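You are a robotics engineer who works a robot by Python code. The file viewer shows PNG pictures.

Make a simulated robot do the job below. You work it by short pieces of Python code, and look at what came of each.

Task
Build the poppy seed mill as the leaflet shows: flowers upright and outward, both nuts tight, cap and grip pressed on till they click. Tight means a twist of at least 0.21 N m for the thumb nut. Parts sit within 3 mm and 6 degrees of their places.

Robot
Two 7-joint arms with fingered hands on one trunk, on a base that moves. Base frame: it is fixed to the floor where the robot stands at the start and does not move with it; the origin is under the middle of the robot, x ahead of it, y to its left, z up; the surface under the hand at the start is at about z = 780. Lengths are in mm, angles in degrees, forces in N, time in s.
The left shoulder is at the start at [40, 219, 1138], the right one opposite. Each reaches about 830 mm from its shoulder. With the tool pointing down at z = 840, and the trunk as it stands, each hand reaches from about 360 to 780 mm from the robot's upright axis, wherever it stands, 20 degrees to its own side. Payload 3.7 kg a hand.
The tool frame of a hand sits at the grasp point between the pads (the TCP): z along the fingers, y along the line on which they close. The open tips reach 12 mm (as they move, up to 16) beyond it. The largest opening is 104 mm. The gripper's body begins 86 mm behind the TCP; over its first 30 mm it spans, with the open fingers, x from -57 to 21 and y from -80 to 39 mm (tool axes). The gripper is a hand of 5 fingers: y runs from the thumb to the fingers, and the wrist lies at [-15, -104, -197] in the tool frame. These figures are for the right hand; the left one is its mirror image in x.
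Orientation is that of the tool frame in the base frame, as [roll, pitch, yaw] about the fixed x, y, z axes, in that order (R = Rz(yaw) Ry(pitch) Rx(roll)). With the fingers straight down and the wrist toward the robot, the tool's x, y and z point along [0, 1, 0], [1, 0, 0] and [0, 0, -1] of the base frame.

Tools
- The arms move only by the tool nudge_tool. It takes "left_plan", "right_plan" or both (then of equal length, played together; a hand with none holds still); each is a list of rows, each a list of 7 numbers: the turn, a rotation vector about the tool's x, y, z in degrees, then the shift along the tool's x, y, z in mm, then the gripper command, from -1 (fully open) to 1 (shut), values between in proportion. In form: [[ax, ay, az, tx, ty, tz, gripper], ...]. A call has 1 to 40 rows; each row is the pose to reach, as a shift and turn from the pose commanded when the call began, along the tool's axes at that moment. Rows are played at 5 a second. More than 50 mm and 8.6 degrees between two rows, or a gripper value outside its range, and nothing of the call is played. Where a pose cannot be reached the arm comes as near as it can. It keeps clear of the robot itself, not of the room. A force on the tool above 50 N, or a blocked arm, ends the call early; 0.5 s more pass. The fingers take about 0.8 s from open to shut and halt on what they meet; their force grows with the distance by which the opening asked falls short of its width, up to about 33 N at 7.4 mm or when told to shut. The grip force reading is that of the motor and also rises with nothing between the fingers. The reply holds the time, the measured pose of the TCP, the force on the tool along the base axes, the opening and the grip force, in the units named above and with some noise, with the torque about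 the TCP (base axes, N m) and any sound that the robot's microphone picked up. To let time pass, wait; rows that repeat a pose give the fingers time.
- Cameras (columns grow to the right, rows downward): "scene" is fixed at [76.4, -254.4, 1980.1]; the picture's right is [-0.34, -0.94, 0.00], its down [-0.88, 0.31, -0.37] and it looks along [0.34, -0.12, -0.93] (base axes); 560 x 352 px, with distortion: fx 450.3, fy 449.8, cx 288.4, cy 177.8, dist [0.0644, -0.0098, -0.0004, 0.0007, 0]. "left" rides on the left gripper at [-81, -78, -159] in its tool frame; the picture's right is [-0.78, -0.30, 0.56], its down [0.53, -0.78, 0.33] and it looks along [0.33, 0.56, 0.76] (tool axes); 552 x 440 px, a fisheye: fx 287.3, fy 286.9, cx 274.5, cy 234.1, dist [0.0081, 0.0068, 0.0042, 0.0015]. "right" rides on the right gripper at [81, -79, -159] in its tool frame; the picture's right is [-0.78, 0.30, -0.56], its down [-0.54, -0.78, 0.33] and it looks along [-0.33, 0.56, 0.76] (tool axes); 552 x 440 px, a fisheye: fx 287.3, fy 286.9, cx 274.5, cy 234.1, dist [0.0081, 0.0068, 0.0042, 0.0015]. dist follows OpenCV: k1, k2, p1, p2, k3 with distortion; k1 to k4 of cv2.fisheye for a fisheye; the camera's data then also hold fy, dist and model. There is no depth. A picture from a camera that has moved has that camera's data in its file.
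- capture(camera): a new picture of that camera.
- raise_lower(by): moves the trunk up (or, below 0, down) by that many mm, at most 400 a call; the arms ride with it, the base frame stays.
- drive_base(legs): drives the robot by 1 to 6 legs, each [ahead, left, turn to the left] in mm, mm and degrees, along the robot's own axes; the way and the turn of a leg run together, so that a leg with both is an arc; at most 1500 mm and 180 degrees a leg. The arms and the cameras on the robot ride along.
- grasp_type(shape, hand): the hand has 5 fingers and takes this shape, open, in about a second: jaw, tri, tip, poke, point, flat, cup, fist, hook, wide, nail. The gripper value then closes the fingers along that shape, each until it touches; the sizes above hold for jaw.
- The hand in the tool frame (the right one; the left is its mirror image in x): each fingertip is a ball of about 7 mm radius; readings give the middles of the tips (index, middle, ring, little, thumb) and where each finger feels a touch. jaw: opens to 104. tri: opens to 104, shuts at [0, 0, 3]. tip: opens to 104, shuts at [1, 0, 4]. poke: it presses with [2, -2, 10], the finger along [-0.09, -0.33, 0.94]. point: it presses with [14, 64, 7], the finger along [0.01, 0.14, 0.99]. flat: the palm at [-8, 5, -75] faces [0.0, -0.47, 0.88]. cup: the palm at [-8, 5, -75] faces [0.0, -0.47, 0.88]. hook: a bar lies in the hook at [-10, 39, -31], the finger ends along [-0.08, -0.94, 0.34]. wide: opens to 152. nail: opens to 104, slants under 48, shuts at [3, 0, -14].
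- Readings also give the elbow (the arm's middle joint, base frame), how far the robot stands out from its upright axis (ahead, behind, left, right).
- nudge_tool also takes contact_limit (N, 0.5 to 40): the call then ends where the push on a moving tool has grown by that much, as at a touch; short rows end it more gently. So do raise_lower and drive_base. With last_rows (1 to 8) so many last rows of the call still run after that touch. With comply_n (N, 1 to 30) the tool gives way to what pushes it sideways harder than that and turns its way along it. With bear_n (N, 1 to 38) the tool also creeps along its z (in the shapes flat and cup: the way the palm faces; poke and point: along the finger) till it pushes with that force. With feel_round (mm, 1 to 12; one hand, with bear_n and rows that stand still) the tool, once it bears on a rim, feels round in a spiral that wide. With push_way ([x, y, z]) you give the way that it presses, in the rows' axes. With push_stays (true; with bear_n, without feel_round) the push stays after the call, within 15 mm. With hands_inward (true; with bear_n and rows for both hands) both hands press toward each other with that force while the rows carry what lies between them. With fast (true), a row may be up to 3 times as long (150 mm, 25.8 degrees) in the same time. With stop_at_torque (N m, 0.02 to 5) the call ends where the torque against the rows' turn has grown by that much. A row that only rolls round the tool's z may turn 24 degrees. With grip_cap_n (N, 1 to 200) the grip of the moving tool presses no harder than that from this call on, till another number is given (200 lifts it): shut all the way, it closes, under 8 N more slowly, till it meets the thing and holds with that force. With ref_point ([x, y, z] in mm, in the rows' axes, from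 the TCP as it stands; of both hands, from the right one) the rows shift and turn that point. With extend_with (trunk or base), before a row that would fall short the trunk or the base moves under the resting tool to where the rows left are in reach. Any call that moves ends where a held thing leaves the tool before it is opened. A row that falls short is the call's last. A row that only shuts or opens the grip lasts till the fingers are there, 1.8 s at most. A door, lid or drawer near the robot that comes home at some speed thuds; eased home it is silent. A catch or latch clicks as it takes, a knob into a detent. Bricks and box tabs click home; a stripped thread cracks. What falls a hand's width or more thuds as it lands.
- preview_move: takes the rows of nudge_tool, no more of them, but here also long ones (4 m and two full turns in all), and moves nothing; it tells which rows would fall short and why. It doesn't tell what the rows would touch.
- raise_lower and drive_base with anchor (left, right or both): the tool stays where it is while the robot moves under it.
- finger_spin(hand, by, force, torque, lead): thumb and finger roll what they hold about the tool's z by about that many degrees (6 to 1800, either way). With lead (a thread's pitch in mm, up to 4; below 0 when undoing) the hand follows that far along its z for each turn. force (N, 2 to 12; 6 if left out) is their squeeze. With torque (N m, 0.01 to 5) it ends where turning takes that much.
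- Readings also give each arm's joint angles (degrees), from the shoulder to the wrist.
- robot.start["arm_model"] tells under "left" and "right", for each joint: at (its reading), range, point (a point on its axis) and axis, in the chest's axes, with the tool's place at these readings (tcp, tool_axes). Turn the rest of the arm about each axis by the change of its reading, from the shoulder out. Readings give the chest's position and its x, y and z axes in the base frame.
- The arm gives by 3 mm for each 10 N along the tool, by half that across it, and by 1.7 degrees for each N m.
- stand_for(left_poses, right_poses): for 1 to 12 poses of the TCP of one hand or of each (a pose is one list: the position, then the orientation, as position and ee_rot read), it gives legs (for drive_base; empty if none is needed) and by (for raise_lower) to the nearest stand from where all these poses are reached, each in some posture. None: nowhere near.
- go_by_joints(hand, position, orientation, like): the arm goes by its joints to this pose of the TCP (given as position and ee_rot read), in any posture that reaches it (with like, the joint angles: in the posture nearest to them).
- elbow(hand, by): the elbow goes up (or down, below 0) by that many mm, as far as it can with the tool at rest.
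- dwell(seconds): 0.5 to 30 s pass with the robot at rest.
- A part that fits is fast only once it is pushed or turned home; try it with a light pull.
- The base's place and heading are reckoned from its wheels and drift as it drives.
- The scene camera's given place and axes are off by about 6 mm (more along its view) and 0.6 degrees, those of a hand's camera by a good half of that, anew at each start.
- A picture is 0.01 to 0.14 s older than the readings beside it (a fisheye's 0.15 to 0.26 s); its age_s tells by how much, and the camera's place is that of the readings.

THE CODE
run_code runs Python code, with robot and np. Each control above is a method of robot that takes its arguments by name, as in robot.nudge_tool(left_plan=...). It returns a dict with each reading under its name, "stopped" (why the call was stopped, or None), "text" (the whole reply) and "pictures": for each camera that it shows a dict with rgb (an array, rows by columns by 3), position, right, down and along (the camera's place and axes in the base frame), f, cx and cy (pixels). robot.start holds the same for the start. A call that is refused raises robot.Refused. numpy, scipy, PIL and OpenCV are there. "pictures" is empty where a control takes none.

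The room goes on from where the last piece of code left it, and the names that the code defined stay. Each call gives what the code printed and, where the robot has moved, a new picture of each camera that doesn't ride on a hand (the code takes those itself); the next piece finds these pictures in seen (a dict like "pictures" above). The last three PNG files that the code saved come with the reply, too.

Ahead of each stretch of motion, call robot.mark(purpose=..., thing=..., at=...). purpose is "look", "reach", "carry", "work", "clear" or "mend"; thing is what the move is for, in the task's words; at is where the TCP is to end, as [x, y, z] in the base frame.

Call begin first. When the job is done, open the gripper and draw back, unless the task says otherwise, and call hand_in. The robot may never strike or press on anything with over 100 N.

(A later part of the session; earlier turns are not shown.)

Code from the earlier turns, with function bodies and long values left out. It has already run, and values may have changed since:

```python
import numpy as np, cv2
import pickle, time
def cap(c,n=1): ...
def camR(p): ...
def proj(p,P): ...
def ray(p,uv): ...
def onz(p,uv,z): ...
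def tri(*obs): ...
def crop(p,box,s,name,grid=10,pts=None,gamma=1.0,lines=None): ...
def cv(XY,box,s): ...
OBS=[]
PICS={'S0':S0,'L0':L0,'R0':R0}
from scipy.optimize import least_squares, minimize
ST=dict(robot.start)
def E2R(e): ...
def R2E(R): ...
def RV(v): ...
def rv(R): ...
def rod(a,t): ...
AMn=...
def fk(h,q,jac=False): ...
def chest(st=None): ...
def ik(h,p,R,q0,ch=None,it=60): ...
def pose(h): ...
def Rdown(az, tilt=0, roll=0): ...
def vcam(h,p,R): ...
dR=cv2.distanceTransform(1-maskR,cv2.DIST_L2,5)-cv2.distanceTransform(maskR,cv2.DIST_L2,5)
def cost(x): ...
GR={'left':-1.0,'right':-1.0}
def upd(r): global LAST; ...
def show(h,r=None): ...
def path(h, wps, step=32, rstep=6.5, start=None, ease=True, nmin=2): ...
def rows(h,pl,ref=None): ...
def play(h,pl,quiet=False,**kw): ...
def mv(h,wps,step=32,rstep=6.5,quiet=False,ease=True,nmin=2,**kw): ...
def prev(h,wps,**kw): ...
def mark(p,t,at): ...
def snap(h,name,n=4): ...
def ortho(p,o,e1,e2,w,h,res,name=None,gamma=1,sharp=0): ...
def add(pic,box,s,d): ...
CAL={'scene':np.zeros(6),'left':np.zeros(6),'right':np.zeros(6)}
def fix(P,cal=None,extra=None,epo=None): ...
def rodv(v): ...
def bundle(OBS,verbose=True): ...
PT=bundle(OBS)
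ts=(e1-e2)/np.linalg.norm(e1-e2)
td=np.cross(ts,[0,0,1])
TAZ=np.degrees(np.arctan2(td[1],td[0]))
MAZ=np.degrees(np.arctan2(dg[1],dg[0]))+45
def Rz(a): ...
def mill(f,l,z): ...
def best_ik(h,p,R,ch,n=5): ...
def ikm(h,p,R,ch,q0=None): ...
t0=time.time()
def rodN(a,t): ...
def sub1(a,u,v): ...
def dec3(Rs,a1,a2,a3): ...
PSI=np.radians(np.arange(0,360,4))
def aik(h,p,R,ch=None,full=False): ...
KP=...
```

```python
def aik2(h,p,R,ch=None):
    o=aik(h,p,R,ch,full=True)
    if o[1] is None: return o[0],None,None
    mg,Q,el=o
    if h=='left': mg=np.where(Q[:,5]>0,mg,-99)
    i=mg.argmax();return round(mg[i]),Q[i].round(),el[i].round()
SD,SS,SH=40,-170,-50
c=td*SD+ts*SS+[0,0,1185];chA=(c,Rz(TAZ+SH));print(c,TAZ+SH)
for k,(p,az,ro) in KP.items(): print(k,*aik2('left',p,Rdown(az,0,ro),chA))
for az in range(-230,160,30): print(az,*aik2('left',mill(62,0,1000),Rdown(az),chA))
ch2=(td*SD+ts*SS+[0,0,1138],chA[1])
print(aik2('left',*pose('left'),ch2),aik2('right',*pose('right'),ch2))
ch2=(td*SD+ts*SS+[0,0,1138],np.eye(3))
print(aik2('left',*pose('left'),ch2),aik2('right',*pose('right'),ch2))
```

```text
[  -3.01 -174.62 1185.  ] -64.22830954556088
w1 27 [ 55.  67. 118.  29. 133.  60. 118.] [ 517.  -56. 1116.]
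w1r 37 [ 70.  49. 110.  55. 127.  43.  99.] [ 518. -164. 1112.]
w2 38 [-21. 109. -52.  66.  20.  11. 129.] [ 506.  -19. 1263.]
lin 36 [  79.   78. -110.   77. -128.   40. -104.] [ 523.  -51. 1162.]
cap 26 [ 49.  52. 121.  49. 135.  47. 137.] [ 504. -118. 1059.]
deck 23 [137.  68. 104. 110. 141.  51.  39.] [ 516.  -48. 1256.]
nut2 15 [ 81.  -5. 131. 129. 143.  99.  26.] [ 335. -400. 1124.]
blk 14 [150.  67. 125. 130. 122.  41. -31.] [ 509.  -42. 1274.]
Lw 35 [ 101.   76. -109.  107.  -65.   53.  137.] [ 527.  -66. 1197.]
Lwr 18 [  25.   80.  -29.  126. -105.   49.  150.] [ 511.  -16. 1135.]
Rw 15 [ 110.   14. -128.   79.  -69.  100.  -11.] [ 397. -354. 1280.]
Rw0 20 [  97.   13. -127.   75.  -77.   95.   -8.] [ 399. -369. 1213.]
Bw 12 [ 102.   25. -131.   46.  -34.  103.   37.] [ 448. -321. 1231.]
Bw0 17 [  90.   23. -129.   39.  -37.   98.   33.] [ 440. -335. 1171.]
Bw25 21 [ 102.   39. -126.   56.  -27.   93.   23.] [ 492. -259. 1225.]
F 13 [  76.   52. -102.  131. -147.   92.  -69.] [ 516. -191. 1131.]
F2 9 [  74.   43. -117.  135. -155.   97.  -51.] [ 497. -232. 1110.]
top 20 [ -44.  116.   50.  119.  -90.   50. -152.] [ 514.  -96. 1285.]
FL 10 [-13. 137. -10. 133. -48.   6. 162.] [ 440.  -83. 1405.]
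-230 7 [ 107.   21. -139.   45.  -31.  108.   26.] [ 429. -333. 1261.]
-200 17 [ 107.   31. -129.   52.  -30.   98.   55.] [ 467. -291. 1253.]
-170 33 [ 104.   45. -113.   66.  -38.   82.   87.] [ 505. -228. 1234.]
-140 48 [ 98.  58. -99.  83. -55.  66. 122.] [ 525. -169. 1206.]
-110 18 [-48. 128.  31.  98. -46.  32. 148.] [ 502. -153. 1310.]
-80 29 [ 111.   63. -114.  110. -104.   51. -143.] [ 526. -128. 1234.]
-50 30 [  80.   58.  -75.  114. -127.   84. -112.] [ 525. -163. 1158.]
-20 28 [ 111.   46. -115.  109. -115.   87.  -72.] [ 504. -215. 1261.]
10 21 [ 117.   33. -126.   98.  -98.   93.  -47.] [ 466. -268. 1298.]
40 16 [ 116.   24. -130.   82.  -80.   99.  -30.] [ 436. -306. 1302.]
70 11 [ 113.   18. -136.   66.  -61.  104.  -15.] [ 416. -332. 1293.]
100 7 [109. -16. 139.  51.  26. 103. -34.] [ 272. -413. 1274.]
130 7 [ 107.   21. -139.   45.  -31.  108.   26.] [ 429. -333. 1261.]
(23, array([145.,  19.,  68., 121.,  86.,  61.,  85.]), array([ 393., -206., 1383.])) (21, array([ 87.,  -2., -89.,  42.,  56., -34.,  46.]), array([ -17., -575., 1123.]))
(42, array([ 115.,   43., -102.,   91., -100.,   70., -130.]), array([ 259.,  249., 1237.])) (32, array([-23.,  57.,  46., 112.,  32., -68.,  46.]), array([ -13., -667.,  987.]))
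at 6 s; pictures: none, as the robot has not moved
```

```python
def track(h,pl,chs=None,q0=None,verbose=True):
    q=np.array(q0 if q0 is not None else ST[h+'_joint angles'],float);out=[]
    for i,w in enumerate(pl):
        q,e,mg=ik(h,w[0],w[1],q,chs[i] if chs else None,it=14);out.append((q.copy(),e,mg))
    if verbose:
        for i in sorted(set(list(range(0,len(pl),max(1,len(pl)//6)))+[len(pl)-1])): print(i,out[i][0].round(),round(out[i][1],1),round(out[i][2]))
    return out
chs=[(np.array([0,-175*u,1138]),np.eye(3)) for u in np.linspace(0,1,6)]+[(np.array([0,-175,1138]),Rz(-64*u)) for u in np.linspace(0,1,14)]
for h in('left','right'): track(h,[pose(h)]*len(chs),chs);print()
```

```text
0 [ 102.   19.  -83.   82. -113.   86. -117.] 0.0 29
3 [ 106.   35.  -89.   90. -107.   79. -123.] 0.0 36
6 [ 108.   44.  -92.   91. -104.   76. -131.] 0.0 39
9 [ 112.   67.  -93.  105. -106.   82. -127.] 0.0 33
12 [ 113.   90.  -87.  115. -108.   92. -130.] 0.0 23
15 [ 104.  113.  -71.  121. -107.   96. -135.] 0.0 19
18 [  95.  140.  -62.  122. -100.   90. -142.] 0.0 7
19 [  98.  146.  -61.  122. -101.   92. -146.] 3.5 1

0 [  4.  61.  43.  70.  44. -57.   6.] 0.0 58
3 [ -5.  51.  47.  98.  33. -68.  22.] 0.0 46
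6 [ -7.  47.  44. 113.  28. -76.  32.] 0.0 31
9 [ 20.  53.   4. 105.  26. -71.  42.] 0.0 39
12 [ 44.  37. -20.  93.  21. -69.  37.] 0.0 46
15 [ 57.  19. -32.  76.  20. -63.  33.] 0.0 42
18 [ 67.  -0. -42.  54.  23. -52.  29.] 0.0 23
19 [ 71.  -7. -45.  44.  27. -47.  27.] 0.0 16
at 6 s; pictures: none, as the robot has not moved
```

```python
mark('reach','front rail in the rack (working stand)',[610,-259,1071])
r=upd(robot.drive_base(legs=[[0,-177,0],[0,0,-36]],anchor='both'));show('left');show('right');print(r['robot x, y, heading'])
if not r['stopped']:
    r=upd(robot.drive_base(legs=[[0,0,-28.5]],anchor='right'));print(r['text'])
L3=snap('left','L3');R3=snap('right','R3');S3=snap('scene','S3',6)
crop(L3,(0,0,552,440),2,'a.png',grid=0);crop(R3,(0,0,552,440),2,'b.png',grid=0)
```

```text
t 15.1 stop None | left [580.9, 38.1, 1069.3] [-179.8, 0.0, 90.0] F [0.0, -0.2, -0.6] T [0.02, 0.02, 0.0] w 103.7 gf 0.0
t 15.1 stop None | right [396.2, -791.9, 975.1] [158.0, -8.3, 44.7] F [0.1, -0.1, -0.5] T [0.02, 0.03, 0.04] w 103.8 gf 0.0
[-0.9, -174.6, -36.0]
t: 19.8
left_position: [612.8, -261.9, 1069.7]
left_ee_rot: [180.0, -0.1, 61.7]
left_wrist_force: [-1.0, -0.6, -0.1]
left_wrist_torque: [-0.01, 0.01, 0.01]
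left_grip_width: 103.7
left_gripper_force: 0.0
left_shape: jaw
left_fingertips: [[-6.3, 58.1, 2.8], [11.0, 58.5, 3.6], [28.5, 59.6, -1.0], [43.0, 56.6, -18.2], [0.6, -59.0, 1.8]]
left_joint angles: [96.5, 102.0, -67.8, 119.1, -106.6, 92.1, -131.5]
left_elbow: [476.9, 58.2, 1138.5]
right_position: [398.0, -790.5, 972.8]
right_ee_rot: [158.1, -8.4, 44.7]
right_wrist_force: [0.0, 0.5, 0.0]
right_wrist_torque: [0.03, -0.01, -0.01]
right_grip_width: 103.8
right_gripper_force: 0.1
right_shape: jaw
right_fingertips: [[5.9, 57.9, 2.6], [-11.4, 59.3, 4.1], [-28.0, 59.2, -0.1], [-42.8, 57.3, -19.2], [-0.5, -59.3, 2.0]]
right_joint angles: [67.9, -11.4, -32.9, 45.5, 17.7, -50.3, 21.0]
right_elbow: [11.4, -539.7, 1035.0]
trunk travel left (down, up): [-374.0, 97.0]
robot x, y, heading: [-2.3, -174.3, -64.3]
stands out: [797.0, 360.0, 599.0, 280.0]
chest position: [3.0, -177.5, 1136.5]
chest axes: [[0.4305, -0.9026, -0.0015], [0.9026, 0.4305, -0.0026], [0.003, -0.0003, 1.0]]
at 20 s; pictures: scene, a.png, b.png
```

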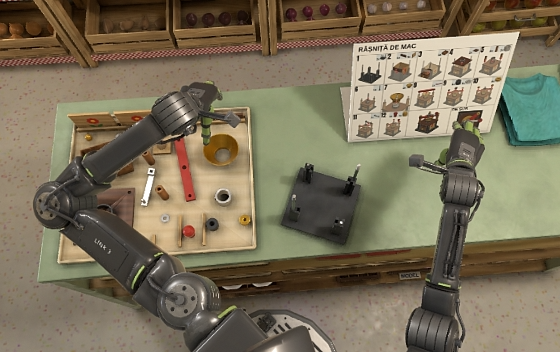

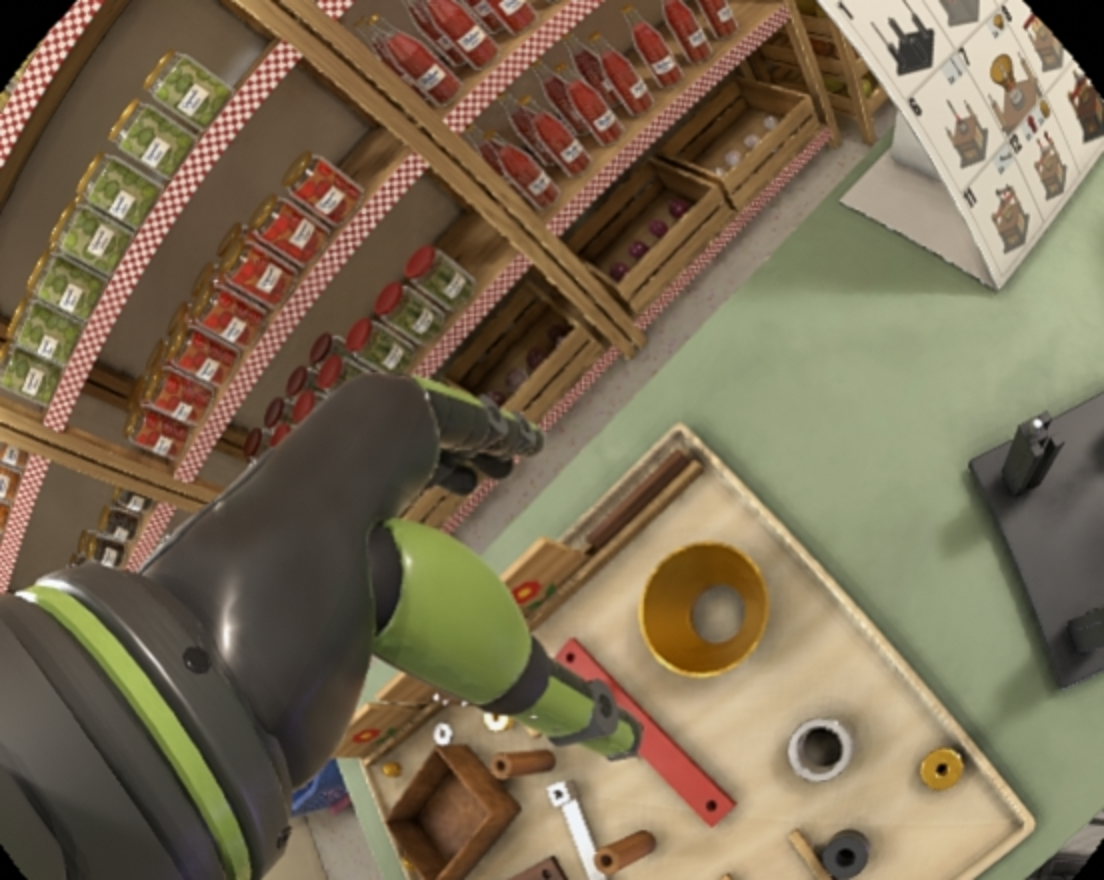

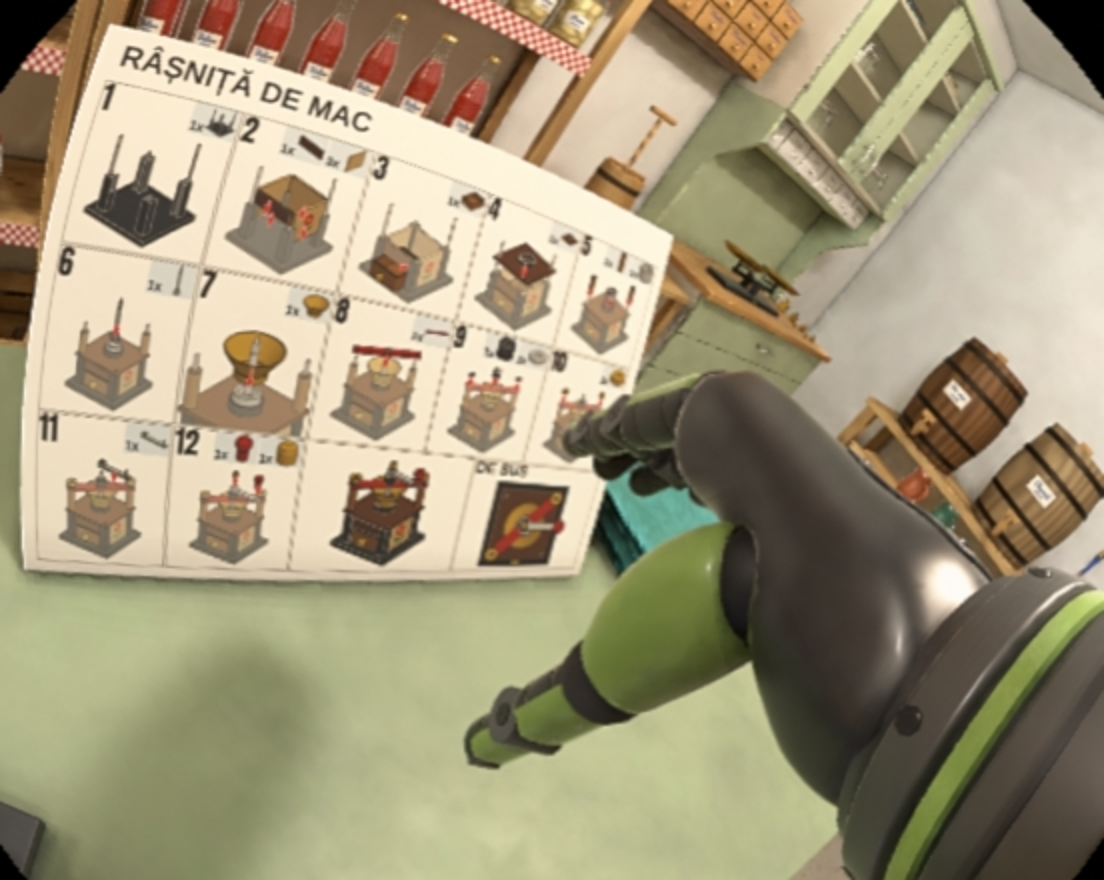

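```python
L3=snap('left','L3',10)
crop(L3,(180,200,400,440),6,'a.png',pts=list(PT.values()))
crop(L3,(380,120,552,440),5,'b.png',pts=list(PT.values()),gamma=0.7)
crop(L3,(260,205,370,295),13,'c.png',gamma=0.7)
```

```text
at 20 s; pictures: a.png, b.png, c.png
```

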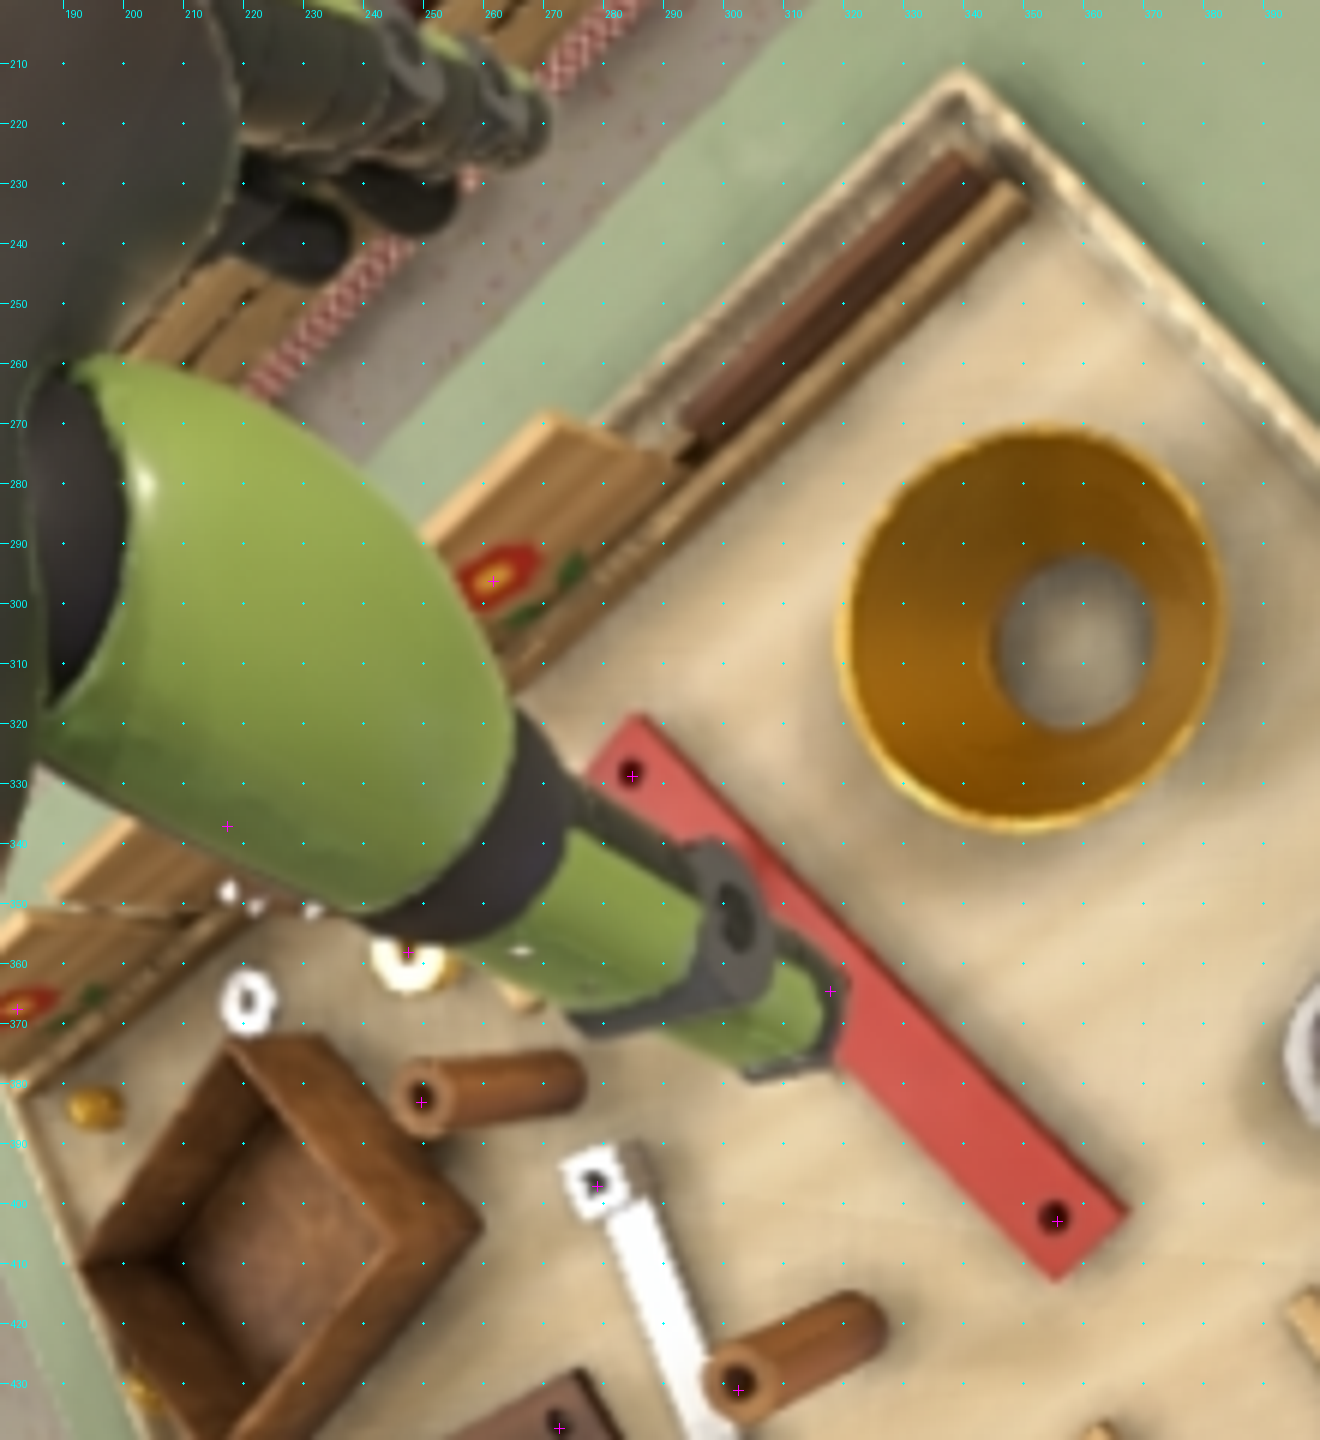

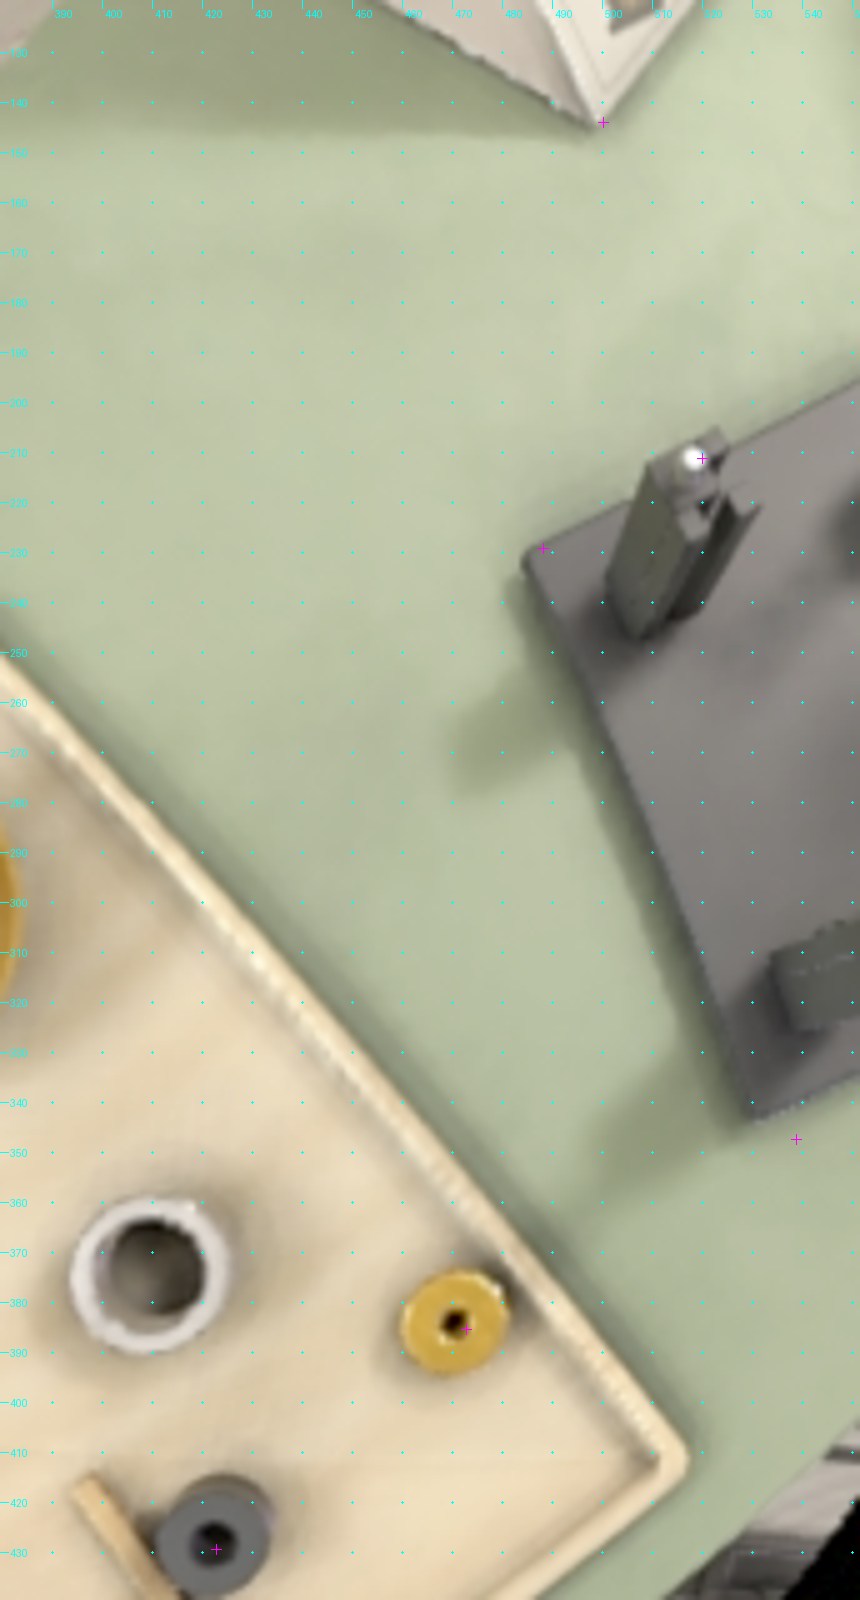

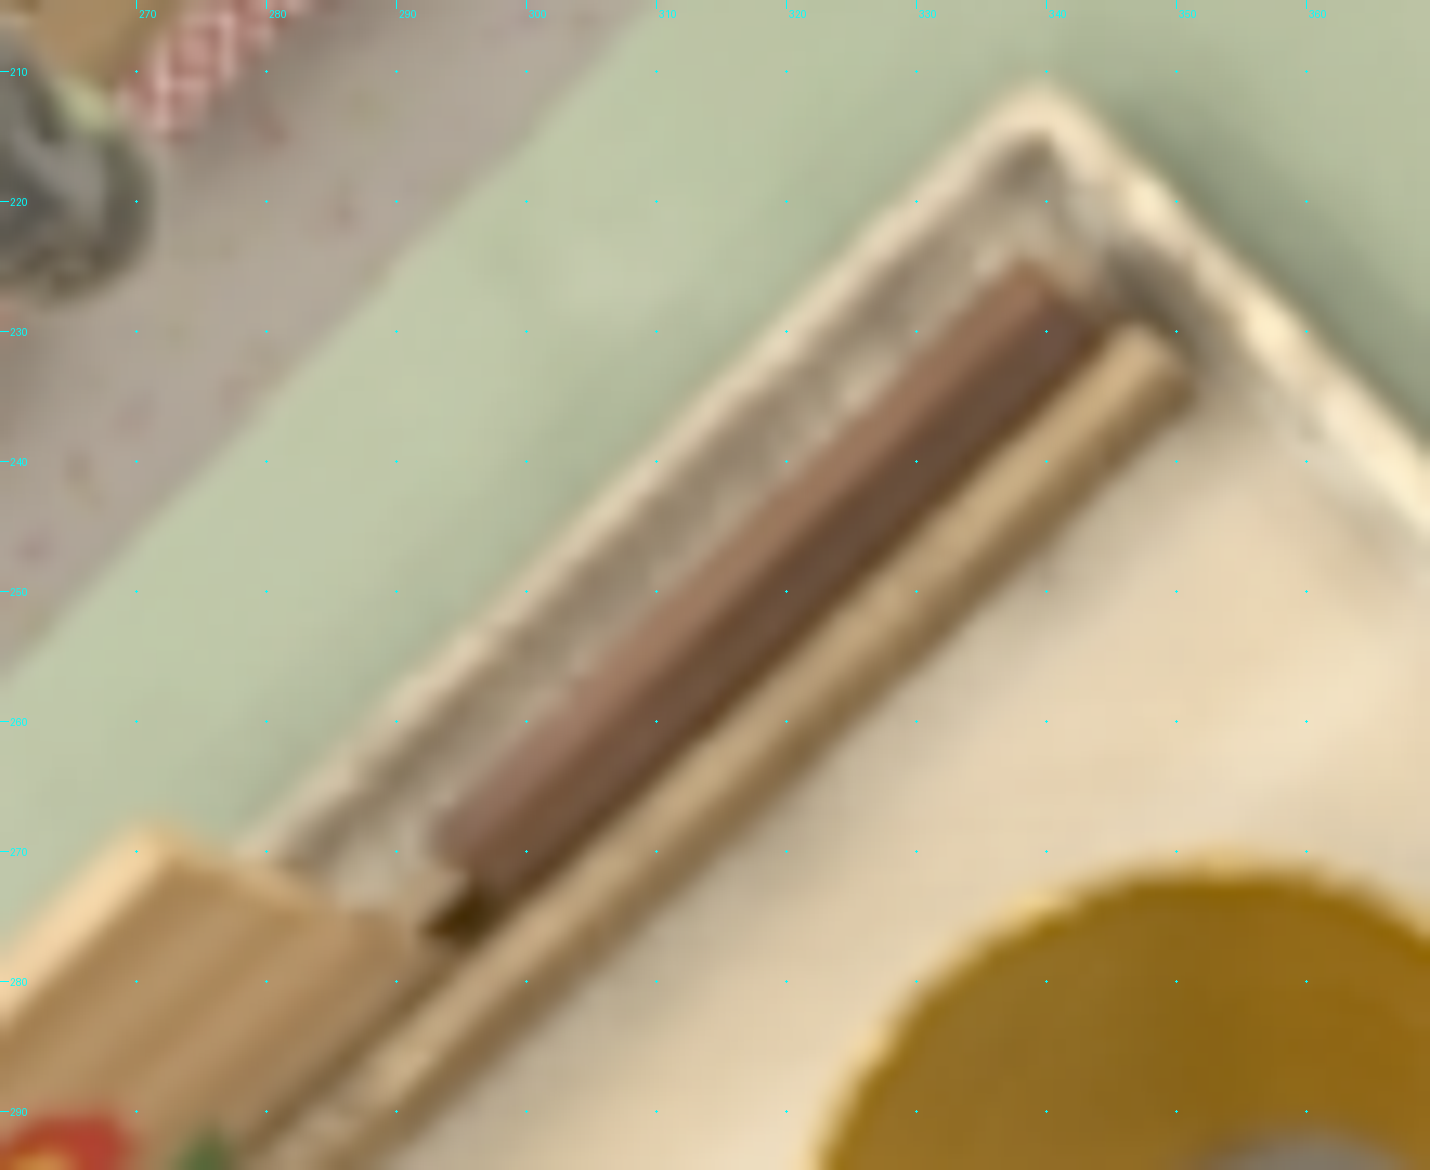

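```python
for k in('S0','L0','R0','R1','R2','S1','S3'): PICS[k]['old']=True
EP=np.zeros(3)
def fix(P,cal=None,extra=None,ep=None):
    cal=cal or CAL;Q=dict(P);d=cal[P['name']].copy();ep=EP if ep is None else ep
    if extra is not None: d=d+extra
    C=np.array([P['right'],P['down'],P['along']],float);U,_,Vt=np.linalg.svd(C);C=U@Vt
    pos=P['position']+C.T@d[:3];C=rodv(d[3:]).T@C
    if P.get('old') or P['name']=='scene':
        Rr=rodv([0,0,ep[2]]);c0=np.array([0,-175,0.]);pos=Rr@(pos-c0)+c0+[ep[0],ep[1],0];C=C@Rr.T
    Q['position']=pos;Q['right'],Q['down'],Q['along']=C;return Q
def bundle(OBS,verbose=True,show_only=None):
    global EP
    names=sorted({o[1] for o in OBS});names=[n for n in names if len({o[0] if PICS[o[0]]['name']!='scene' else 'S' for o in OBS if o[1]==n})>1]
    obs=[o for o in OBS if o[1] in names];pn=sorted({o[0] for o in obs})
    X0=np.array([tri(*[(fix(PICS[o[0]]),o[2]) for o in obs if o[1]==n])[0] for n in names])
    by={k:([names.index(o[1]) for o in obs if o[0]==k],np.array([o[2] for o in obs if o[0]==k])) for k in pn}
    cams=['scene','left','right']
    def res(x):
        cal={c:x[6*i:6*i+6] for i,c in enumerate(cams)};ep=x[18:21];ex_=x[21:21+6*len(pn)].reshape(-1,6);X=x[21+6*len(pn):].reshape(-1,3);r=[]
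        for i,k in enumerate(pn):
            r.append(((proj(fix(PICS[k],cal,ex_[i],ep),X[by[k][0]])-by[k][1])/0.3).ravel())
            r.append(ex_[i]/(np.array([.3,.3,.3,.05,.05,.05]) if PICS[k]['name']!='scene' else 0.001))
        r.append(cal['scene']/[4,4,9,.4,.4,.4]);r.append(cal['left']/[2,2,3,.25,.25,.25]);r.append(cal['right']/[2,2,3,.25,.25,.25]);r.append(ep/[5,5,1])
        return np.concatenate(r)
    s=least_squares(res,np.r_[[*CAL['scene'],*CAL['left'],*CAL['right']],EP,np.zeros(6*len(pn)),X0.ravel()],loss='soft_l1',f_scale=2)
    x=s.x;sd=np.sqrt(np.diag(np.linalg.inv(s.jac.T@s.jac)));EP=x[18:21];print('EP',EP,sd[18:21])
    for i,c in enumerate(cams): CAL[c]=x[6*i:6*i+6];print(c,CAL[c],sd[6*i:6*i+6])
    print('extra',{k:np.round(x[21+6*i:27+6*i],2).tolist() for i,k in enumerate(pn) if np.abs(x[21+6*i:27+6*i]/[.3,.3,.3,.05,.05,.05]).max()>1.5})
    X=x[21+6*len(pn):].reshape(-1,3);PT=dict(zip(names,X))
    if verbose:
        for n in names:
            if show_only is None or any(n.startswith(s_) for s_ in show_only): print(n,PT[n],' '.join('%s:%.1f'%(o[0],np.linalg.norm(proj(fix(PICS[o[0]]),PT[n])[0]-o[2])) for o in obs if o[1]==n))
    return PT
add('L3',(180,200),6,dict(br_far=(630,773),br_near=(1054,1217),sp1=(422,1097),sp2=(738,1383),crhub=(595,1183),tp_fr=(557,1421),fl3=(491,579),fl1=(17,1005),wash2=(248,1001)))
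add('L3',(380,120),5,dict(lBL=(600,124),pBL=(693,458),cBL=(526,552),cFL=(752,1118),nut2=(455,1323),blk=(213,1543)))
add('L3',(260,205),13,dict(linL=(440,838),linR=(1035,270),w3R=(160,835)))
add('S0',(50,100),7,dict(w1L=(123,105),w1R=(410,90),w2L=(446,88),w2R=(722,73),w3L=(758,70),w3R=(1030,56),linL=(1087,110),linR=(1352,96),wash2=(487,258)))
add('L0',(250,90),4,dict(w1L=(35,402),w1R=(238,306),w2L=(266,291),w2R=(498,190),w3L=(535,177),w3R=(773,81),linL=(814,145),linR=(1027,64)))
add('R0',(0,0),5,dict(w1L=(704,16),w1R=(840,130),w2L=(852,145),w2R=(1001,281),w3L=(1020,302),w3R=(1183,462),linL=(1143,558),linR=(1320,728)))
add('R3',(0,0),2,dict(lTL=(107,24),lTR=(673,234),lBL=(25,569),lBR=(579,574)))
PT=bundle(OBS)
for w in('w1','w2','w3','lin'):
    d=PT[w+'L']-PT[w+'R'];print(w,(PT[w+'L']+PT[w+'R'])/2,np.linalg.norm(d),np.degrees(np.arctan2(d[1],d[0]))-90)
```

```text
EP [ 0.81 -1.24 -0.02] [0.82 0.94 0.07]
scene [  5.41   0.41 -16.87   0.05   0.03  -0.31] [3.06 2.81 2.31 0.14 0.14 0.11]
left [-0.15 -0.65 -3.21 -0.04  0.13 -0.06] [1.52 1.41 2.14 0.13 0.14 0.1 ]
right [-1.22 -0.21  1.05 -0.09 -0.09 -0.21] [1.28 1.19 1.86 0.12 0.12 0.12]
extra {'R1': [0.07, 0.01, 0.15, 0.0, 0.08, -0.09], 'R2': [-0.23, 0.14, -0.08, -0.03, -0.09, 0.01]}
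blk [ 455.74 -175.78  803.06] S0:0.3 L0:0.4 R0:0.4 L3:0.6
br_far [ 738.66 -152.39  789.77] S0:0.2 L0:0.4 R0:0.4 L3:0.4
br_mid [ 648.66 -145.07  790.23] S0:0.1 L0:0.4 R0:0.3
br_near [ 559.6  -137.92  789.02] S0:0.1 L0:0.5 R0:0.4 L3:0.4
cBL [ 537.11 -463.84  788.7 ] S1:0.0 R0:0.7 L3:0.2
cBR [ 421.89 -601.94  803.96] S1:0.2 R1:0.6
cFL [ 396.23 -354.16  785.64] S1:0.2 R0:1.1 L3:0.1
cFR [ 283.73 -495.92  796.53] S1:0.1 R1:0.8
crhub [663.95 -54.84 798.01] S0:0.2 L0:0.5 R0:0.6 L3:0.2
fl1 [858.46  61.6  828.99] S0:0.2 L0:0.4 R0:0.5 L3:0.3
fl2 [823.22 -59.35 831.15] S0:0.0 L0:0.4 R0:0.2
fl3 [ 791.03 -180.07  830.49] S0:0.0 L0:0.4 R0:0.4 L3:0.3
lBL [ 571.01 -626.52  779.03] S0:0.2 R1:1.0 R2:0.7 L3:0.5 R3:0.4
lBR [  458.75 -1033.32   782.88] S0:0.4 R2:0.9 R3:0.7
lTL [ 717.41 -665.52 1041.68] S0:0.2 R1:0.3 R2:0.7 R3:0.9
lTR [  605.12 -1073.41  1043.54] S0:0.2 R1:1.1 R2:0.9 R3:0.8
linL [ 779.83 -248.96  810.83] L3:0.9 S0:0.1 L0:0.3 R0:1.5
linR [ 748.08 -355.18  815.29] L3:0.5 S0:0.6 L0:0.7 R0:0.7
nut1 [764.56 -58.71 793.25] S0:0.1 L0:0.5 R0:0.3
nut2 [ 439.37 -263.    793.73] S0:0.1 R0:0.4 L3:0.3
pBL [ 500.81 -468.07  885.15] S1:0.4 R1:0.8 R0:0.6 L3:0.6
pFR [ 319.3  -490.51  894.83] S1:0.4 R1:0.6
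rBR [ 422.05 -568.41  978.08] S1:0.1 R1:0.5
rFL [ 399.75 -390.86  977.93] S1:0.2 R0:0.5
sp1 [701.12 -59.59 846.45] S0:0.2 L0:0.5 R0:0.5 L3:0.4
sp2 [582.65 -71.15 846.45] S0:0.2 L0:0.5 R0:0.4 L3:0.5
tp_fl [659.82 141.59 788.06] S0:0.3 L0:0.4 R0:0.3
tp_fr [627.12  19.7  786.51] S0:0.2 L0:0.7 R0:0.5 L3:0.5
tp_nl [538.18 176.03 786.58] S0:0.1 R0:0.4
tp_nr [504.12  52.47 788.28] S0:0.0 L0:0.5 R0:0.5
w1L [876.17 114.3  861.68] S0:0.2 L0:0.2 R0:0.3
w1R [847.38   5.95 862.49] S0:0.2 L0:0.8 R0:1.0
w2L [842.6   -7.72 863.8 ] S0:0.3 L0:0.6 R0:0.3
w2R [ 815.05 -113.81  863.  ] S0:0.5 L0:0.7 R0:0.6
w3L [ 808.99 -128.67  864.08] S0:0.2 L0:0.4 R0:0.4
w3R [ 781.6  -234.39  862.42] L3:0.8 S0:0.3 L0:0.7 R0:0.7
wash [520.24 -55.97 783.56] S0:0.1 L0:0.4 R0:0.5
wash2 [810.95  10.51 782.13] L3:0.4 S0:0.0
w1 [861.78  60.13 862.08] 112.11682647823254 -14.878518651792689
w2 [828.83 -60.76 863.4 ] 109.6034661362722 -14.55865845742511
w3 [ 795.29 -181.53  863.25] 109.22234573151214 -14.520977195977423
lin [ 763.96 -302.07  813.06] 110.95739294441628 -16.639074479960783
at 20 s; pictures: none, as the robot has not moved
```

```python
add('L3',(260,205),13,dict(railR=(1150,348),rimFR=(1040,108)))
add('L0',(250,90),4,dict(railR=(1043,111),rimFR=(1010,45)))
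add('R0',(0,0),5,dict(rimFR=(1343,760),rimNR=(630,1388)))
add('S0',(50,100),7,dict(railR=(1362,133),rimFR=(1391,56)))
add('L3',(380,120),5,dict(rimNR=(675,1460)))
for n in('railR','rimFR','rimNR'): print(n,tri(*[(fix(PICS[o[0]]),o[2]) for o in OBS if o[1]==n]))
M=(PT['rBR']+PT['rFL'])/2;dg=PT['rBR']-PT['rFL'];MAZ=np.degrees(np.arctan2(dg[1],dg[0]))+45;print(M,MAZ)
HB=np.array([[6,59,3,10],[-28,60,0,10],[-43,57,-19,10],[0,-60,2,10],[-15,55,-45,35],[0,-55,-40,20],[-15,0,-90,45],[-15,-55,-135,50],[-15,-104,-197,60],[81,-79,-159,30]],float)
def balls(h,p,R):
    B=HB.copy()
    if h=='left': B[:,0]*=-1
    B[:,:3]=B[:,:3]@R.T+p;return B
LB=[]
for z in(868,960):
    for f,l,az in[(0,-62,90),(62,0,180),(40,-40,135),(-62,0,0),(0,62,-90)]: LB.append(balls('left',mill(f,l,z),Rdown(MAZ+az)))
LB=np.concatenate(LB)
VP=np.array([mill(f,l,z) for f in(-75,75) for l in(-75,75) for z in(790,880,1000)]+[mill(-120,0,800),mill(0,0,1060)])
chN=(np.array([3,-177.5,1160]),chest()[1])
def cost(x,dbg=False):
    p=x[:3];R=Rdown(*x[3:]);P=vcam('right',p,R);uv=proj(P,VP)
    cl=np.clip(uv,0,[551,439]);dd=dR[cl[:,1].astype(int),cl[:,0].astype(int)]-np.linalg.norm(uv-cl,axis=1)
    B=balls('right',p,R);cle=(np.linalg.norm(B[:,None,:3]-LB[None,:,:3],axis=2)-B[:,None,3]-LB[None,:,3]).min()
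    q=(B[:,:3]-mill(0,0,0))@Rz(MAZ);cm=(np.maximum(np.abs(q[:,0]),np.abs(q[:,1]))-90-B[:,3]).min();ct=(B[:,2]-B[:,3]-780).min()
    v=P['position']-mill(0,0,900);d=np.linalg.norm(v);el=np.degrees(np.arcsin(v[2]/d))
    mg=aik('right',p,R,chN)[0]
    if dbg: print('dist',round(d),'el',round(el),'az',round(np.degrees(np.arctan2(v[1],v[0]))-MAZ),'vis',dd.min().round(),'cle',round(cle),'cm',round(cm),'ct',round(ct),'mg',round(mg),P['position'])
    return d+2*np.sum(np.maximum(0,6-dd))+4*max(0,50-cle)+4*max(0,50-cm)+4*max(0,50-ct)+4*max(0,20-mg)+2*abs(el-30)+0.2*abs(x[5])+0.1*abs(x[4])
rng=np.random.default_rng(0);out=[];t0=time.time()
for i in range(8):
    x0=np.array([240,-700,920,10,20,0])+rng.normal(size=6)*[40,50,30,25,20,20]
    r=minimize(cost,x0,method='Nelder-Mead',options=dict(maxfev=450,initial_simplex=np.vstack([x0,x0+np.diag([30,30,30,15,15,15])])));out.append((r.fun,r.x))
for f,x in sorted(out,key=lambda t:t[0])[:8]: print(round(f),x);cost(x,True)
print(time.time()-t0)
```

```text
railR (array([ 740.52, -357.28,  790.37]), [0.12, 0.8, 0.51])
rimFR (array([ 781.09, -381.07,  781.35]), [0.16, 0.69, 0.27, 0.43])
rimNR (array([ 359.68, -266.2 ,  787.16]), [0.01, 0.01])
[ 410.9  -479.63  978.01] -37.8419629035355
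329 [ 308.17 -649.09  884.96  -16.01   23.25   31.23]
dist 305 el 23 az -112 vis 6.0 cle 50 cm 71 ct 70 mg 43 [ 167.68 -622.53 1016.93]
336 [ 285.12 -639.03  884.41  -20.66   21.85   31.56]
dist 313 el 23 az -117 vis 6.0 cle 50 cm 81 ct 70 mg 49 [ 149.96 -603.29 1019.74]
337 [ 281.11 -638.93  880.94  -18.62   12.75   35.54]
dist 318 el 25 az -111 vis 6.0 cle 50 cm 80 ct 76 mg 46 [ 163.1  -627.13 1035.19]
338 [ 323.48 -642.04  872.72  -18.62   23.09   43.77]
dist 305 el 19 az -107 vis 6.0 cle 50 cm 58 ct 58 mg 35 [ 175.13 -646.32  998.56]
341 [ 312.5  -632.25  890.17  -23.87   24.52   42.38]
dist 306 el 22 az -113 vis 2.0 cle 50 cm 62 ct 74 mg 42 [ 162.77 -617.68 1013.58]
348 [ 268.01 -661.84  904.88  -15.58    9.33   29.89]
dist 340 el 29 az -109 vis 6.0 cle 50 cm 103 ct 103 mg 46 [ 163.   -641.96 1067.49]
359 [ 229.51 -641.7   884.53  -16.6   -12.19   41.99]
dist 348 el 29 az -102 vis 6.0 cle 50 cm 112 ct 64 mg 43 [ 177.37 -674.27 1069.14]
364 [ 239.67 -662.1   919.81  -19.28   11.82   25.28]
dist 357 el 30 az -115 vis 6.0 cle 50 cm 124 ct 116 mg 55 [ 134.28 -619.66 1077.77]
16.736523151397705
at 20 s; pictures: none, as the robot has not moved
```

```python
def gw(w): return float(np.clip(1-w/52.,-1,1))
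def mv2(wl,wr,step=32,rstep=6.5,**kw):
    a=path('left',wl,step,rstep);b=path('right',wr,step,rstep);n=max(len(a),len(b))
    a=path('left',wl,step,rstep,nmin=n);b=path('right',wr,step,rstep,nmin=n);assert len(a)==len(b)<=40
    r=upd(robot.nudge_tool(left_plan=rows('left',a),right_plan=rows('right',b),**kw));GR['left']=a[-1][2];GR['right']=b[-1][2];show('left');show('right');return r
RAZ=-14.8
def rack(c,s,z): return np.r_[c[:2],0]+Rz(RAZ)@np.array([0,s,0])+[0,0,z]
lin=(PT['linL']+PT['linR'])/2
wl=[(rack(lin,-12,885),Rdown(RAZ),gw(34))];wr=[([305,-652,888],Rdown(-16,23,31))]
prev('left',wl);prev('right',wr)
mark('reach','front rail',wl[0][0])
r=mv2(wl,wr)
L4=snap('left','L4',8);R4=snap('right','R4',12)
crop(L4,(0,0,552,440),3,'a.png',grid=0);crop(R4,(0,0,552,440),3,'b.png',grid=0,gamma=0.8)
```

```text
10 every row is in reach
left fingertips at the last pose, as now bent (base frame): [[813.0, -335.0, 884.0], [818.0, -319.0, 883.0], [824.0, -302.0, 887.0], [825.0, -287.0, 906.0], [702.0, -299.0, 885.0]]
9 every row is in reach
right fingertips at the last pose, as now bent (base frame): [[356.0, -661.0, 912.0], [356.0, -676.0, 903.0], [354.0, -693.0, 898.0], [342.0, -713.0, 906.0], [252.0, -637.0, 864.0]]
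t 23.0 stop None | left [758.8, -313.5, 887.0] [-179.9, -0.1, 75.1] F [0.0, 0.3, 0.0] T [-0.01, 0.03, 0.01] w 33.0 gf 0.2
    left joints allow a turn about the tool's z of : [30.0, -100.0]
    right joints allow a turn about the tool's z of : [150.0, -40.0]
t 23.0 stop None | right [303.1, -652.8, 887.9] [153.9, -28.3, 86.9] F [-0.5, 0.1, 0.3] T [0.03, 0.01, 0.02] w 103.8 gf 0.1
    left joints allow a turn about the tool's z of : [30.0, -100.0]
    right joints allow a turn about the tool's z of : [150.0, -40.0]
at 23 s; pictures: scene, a.png, b.png
```

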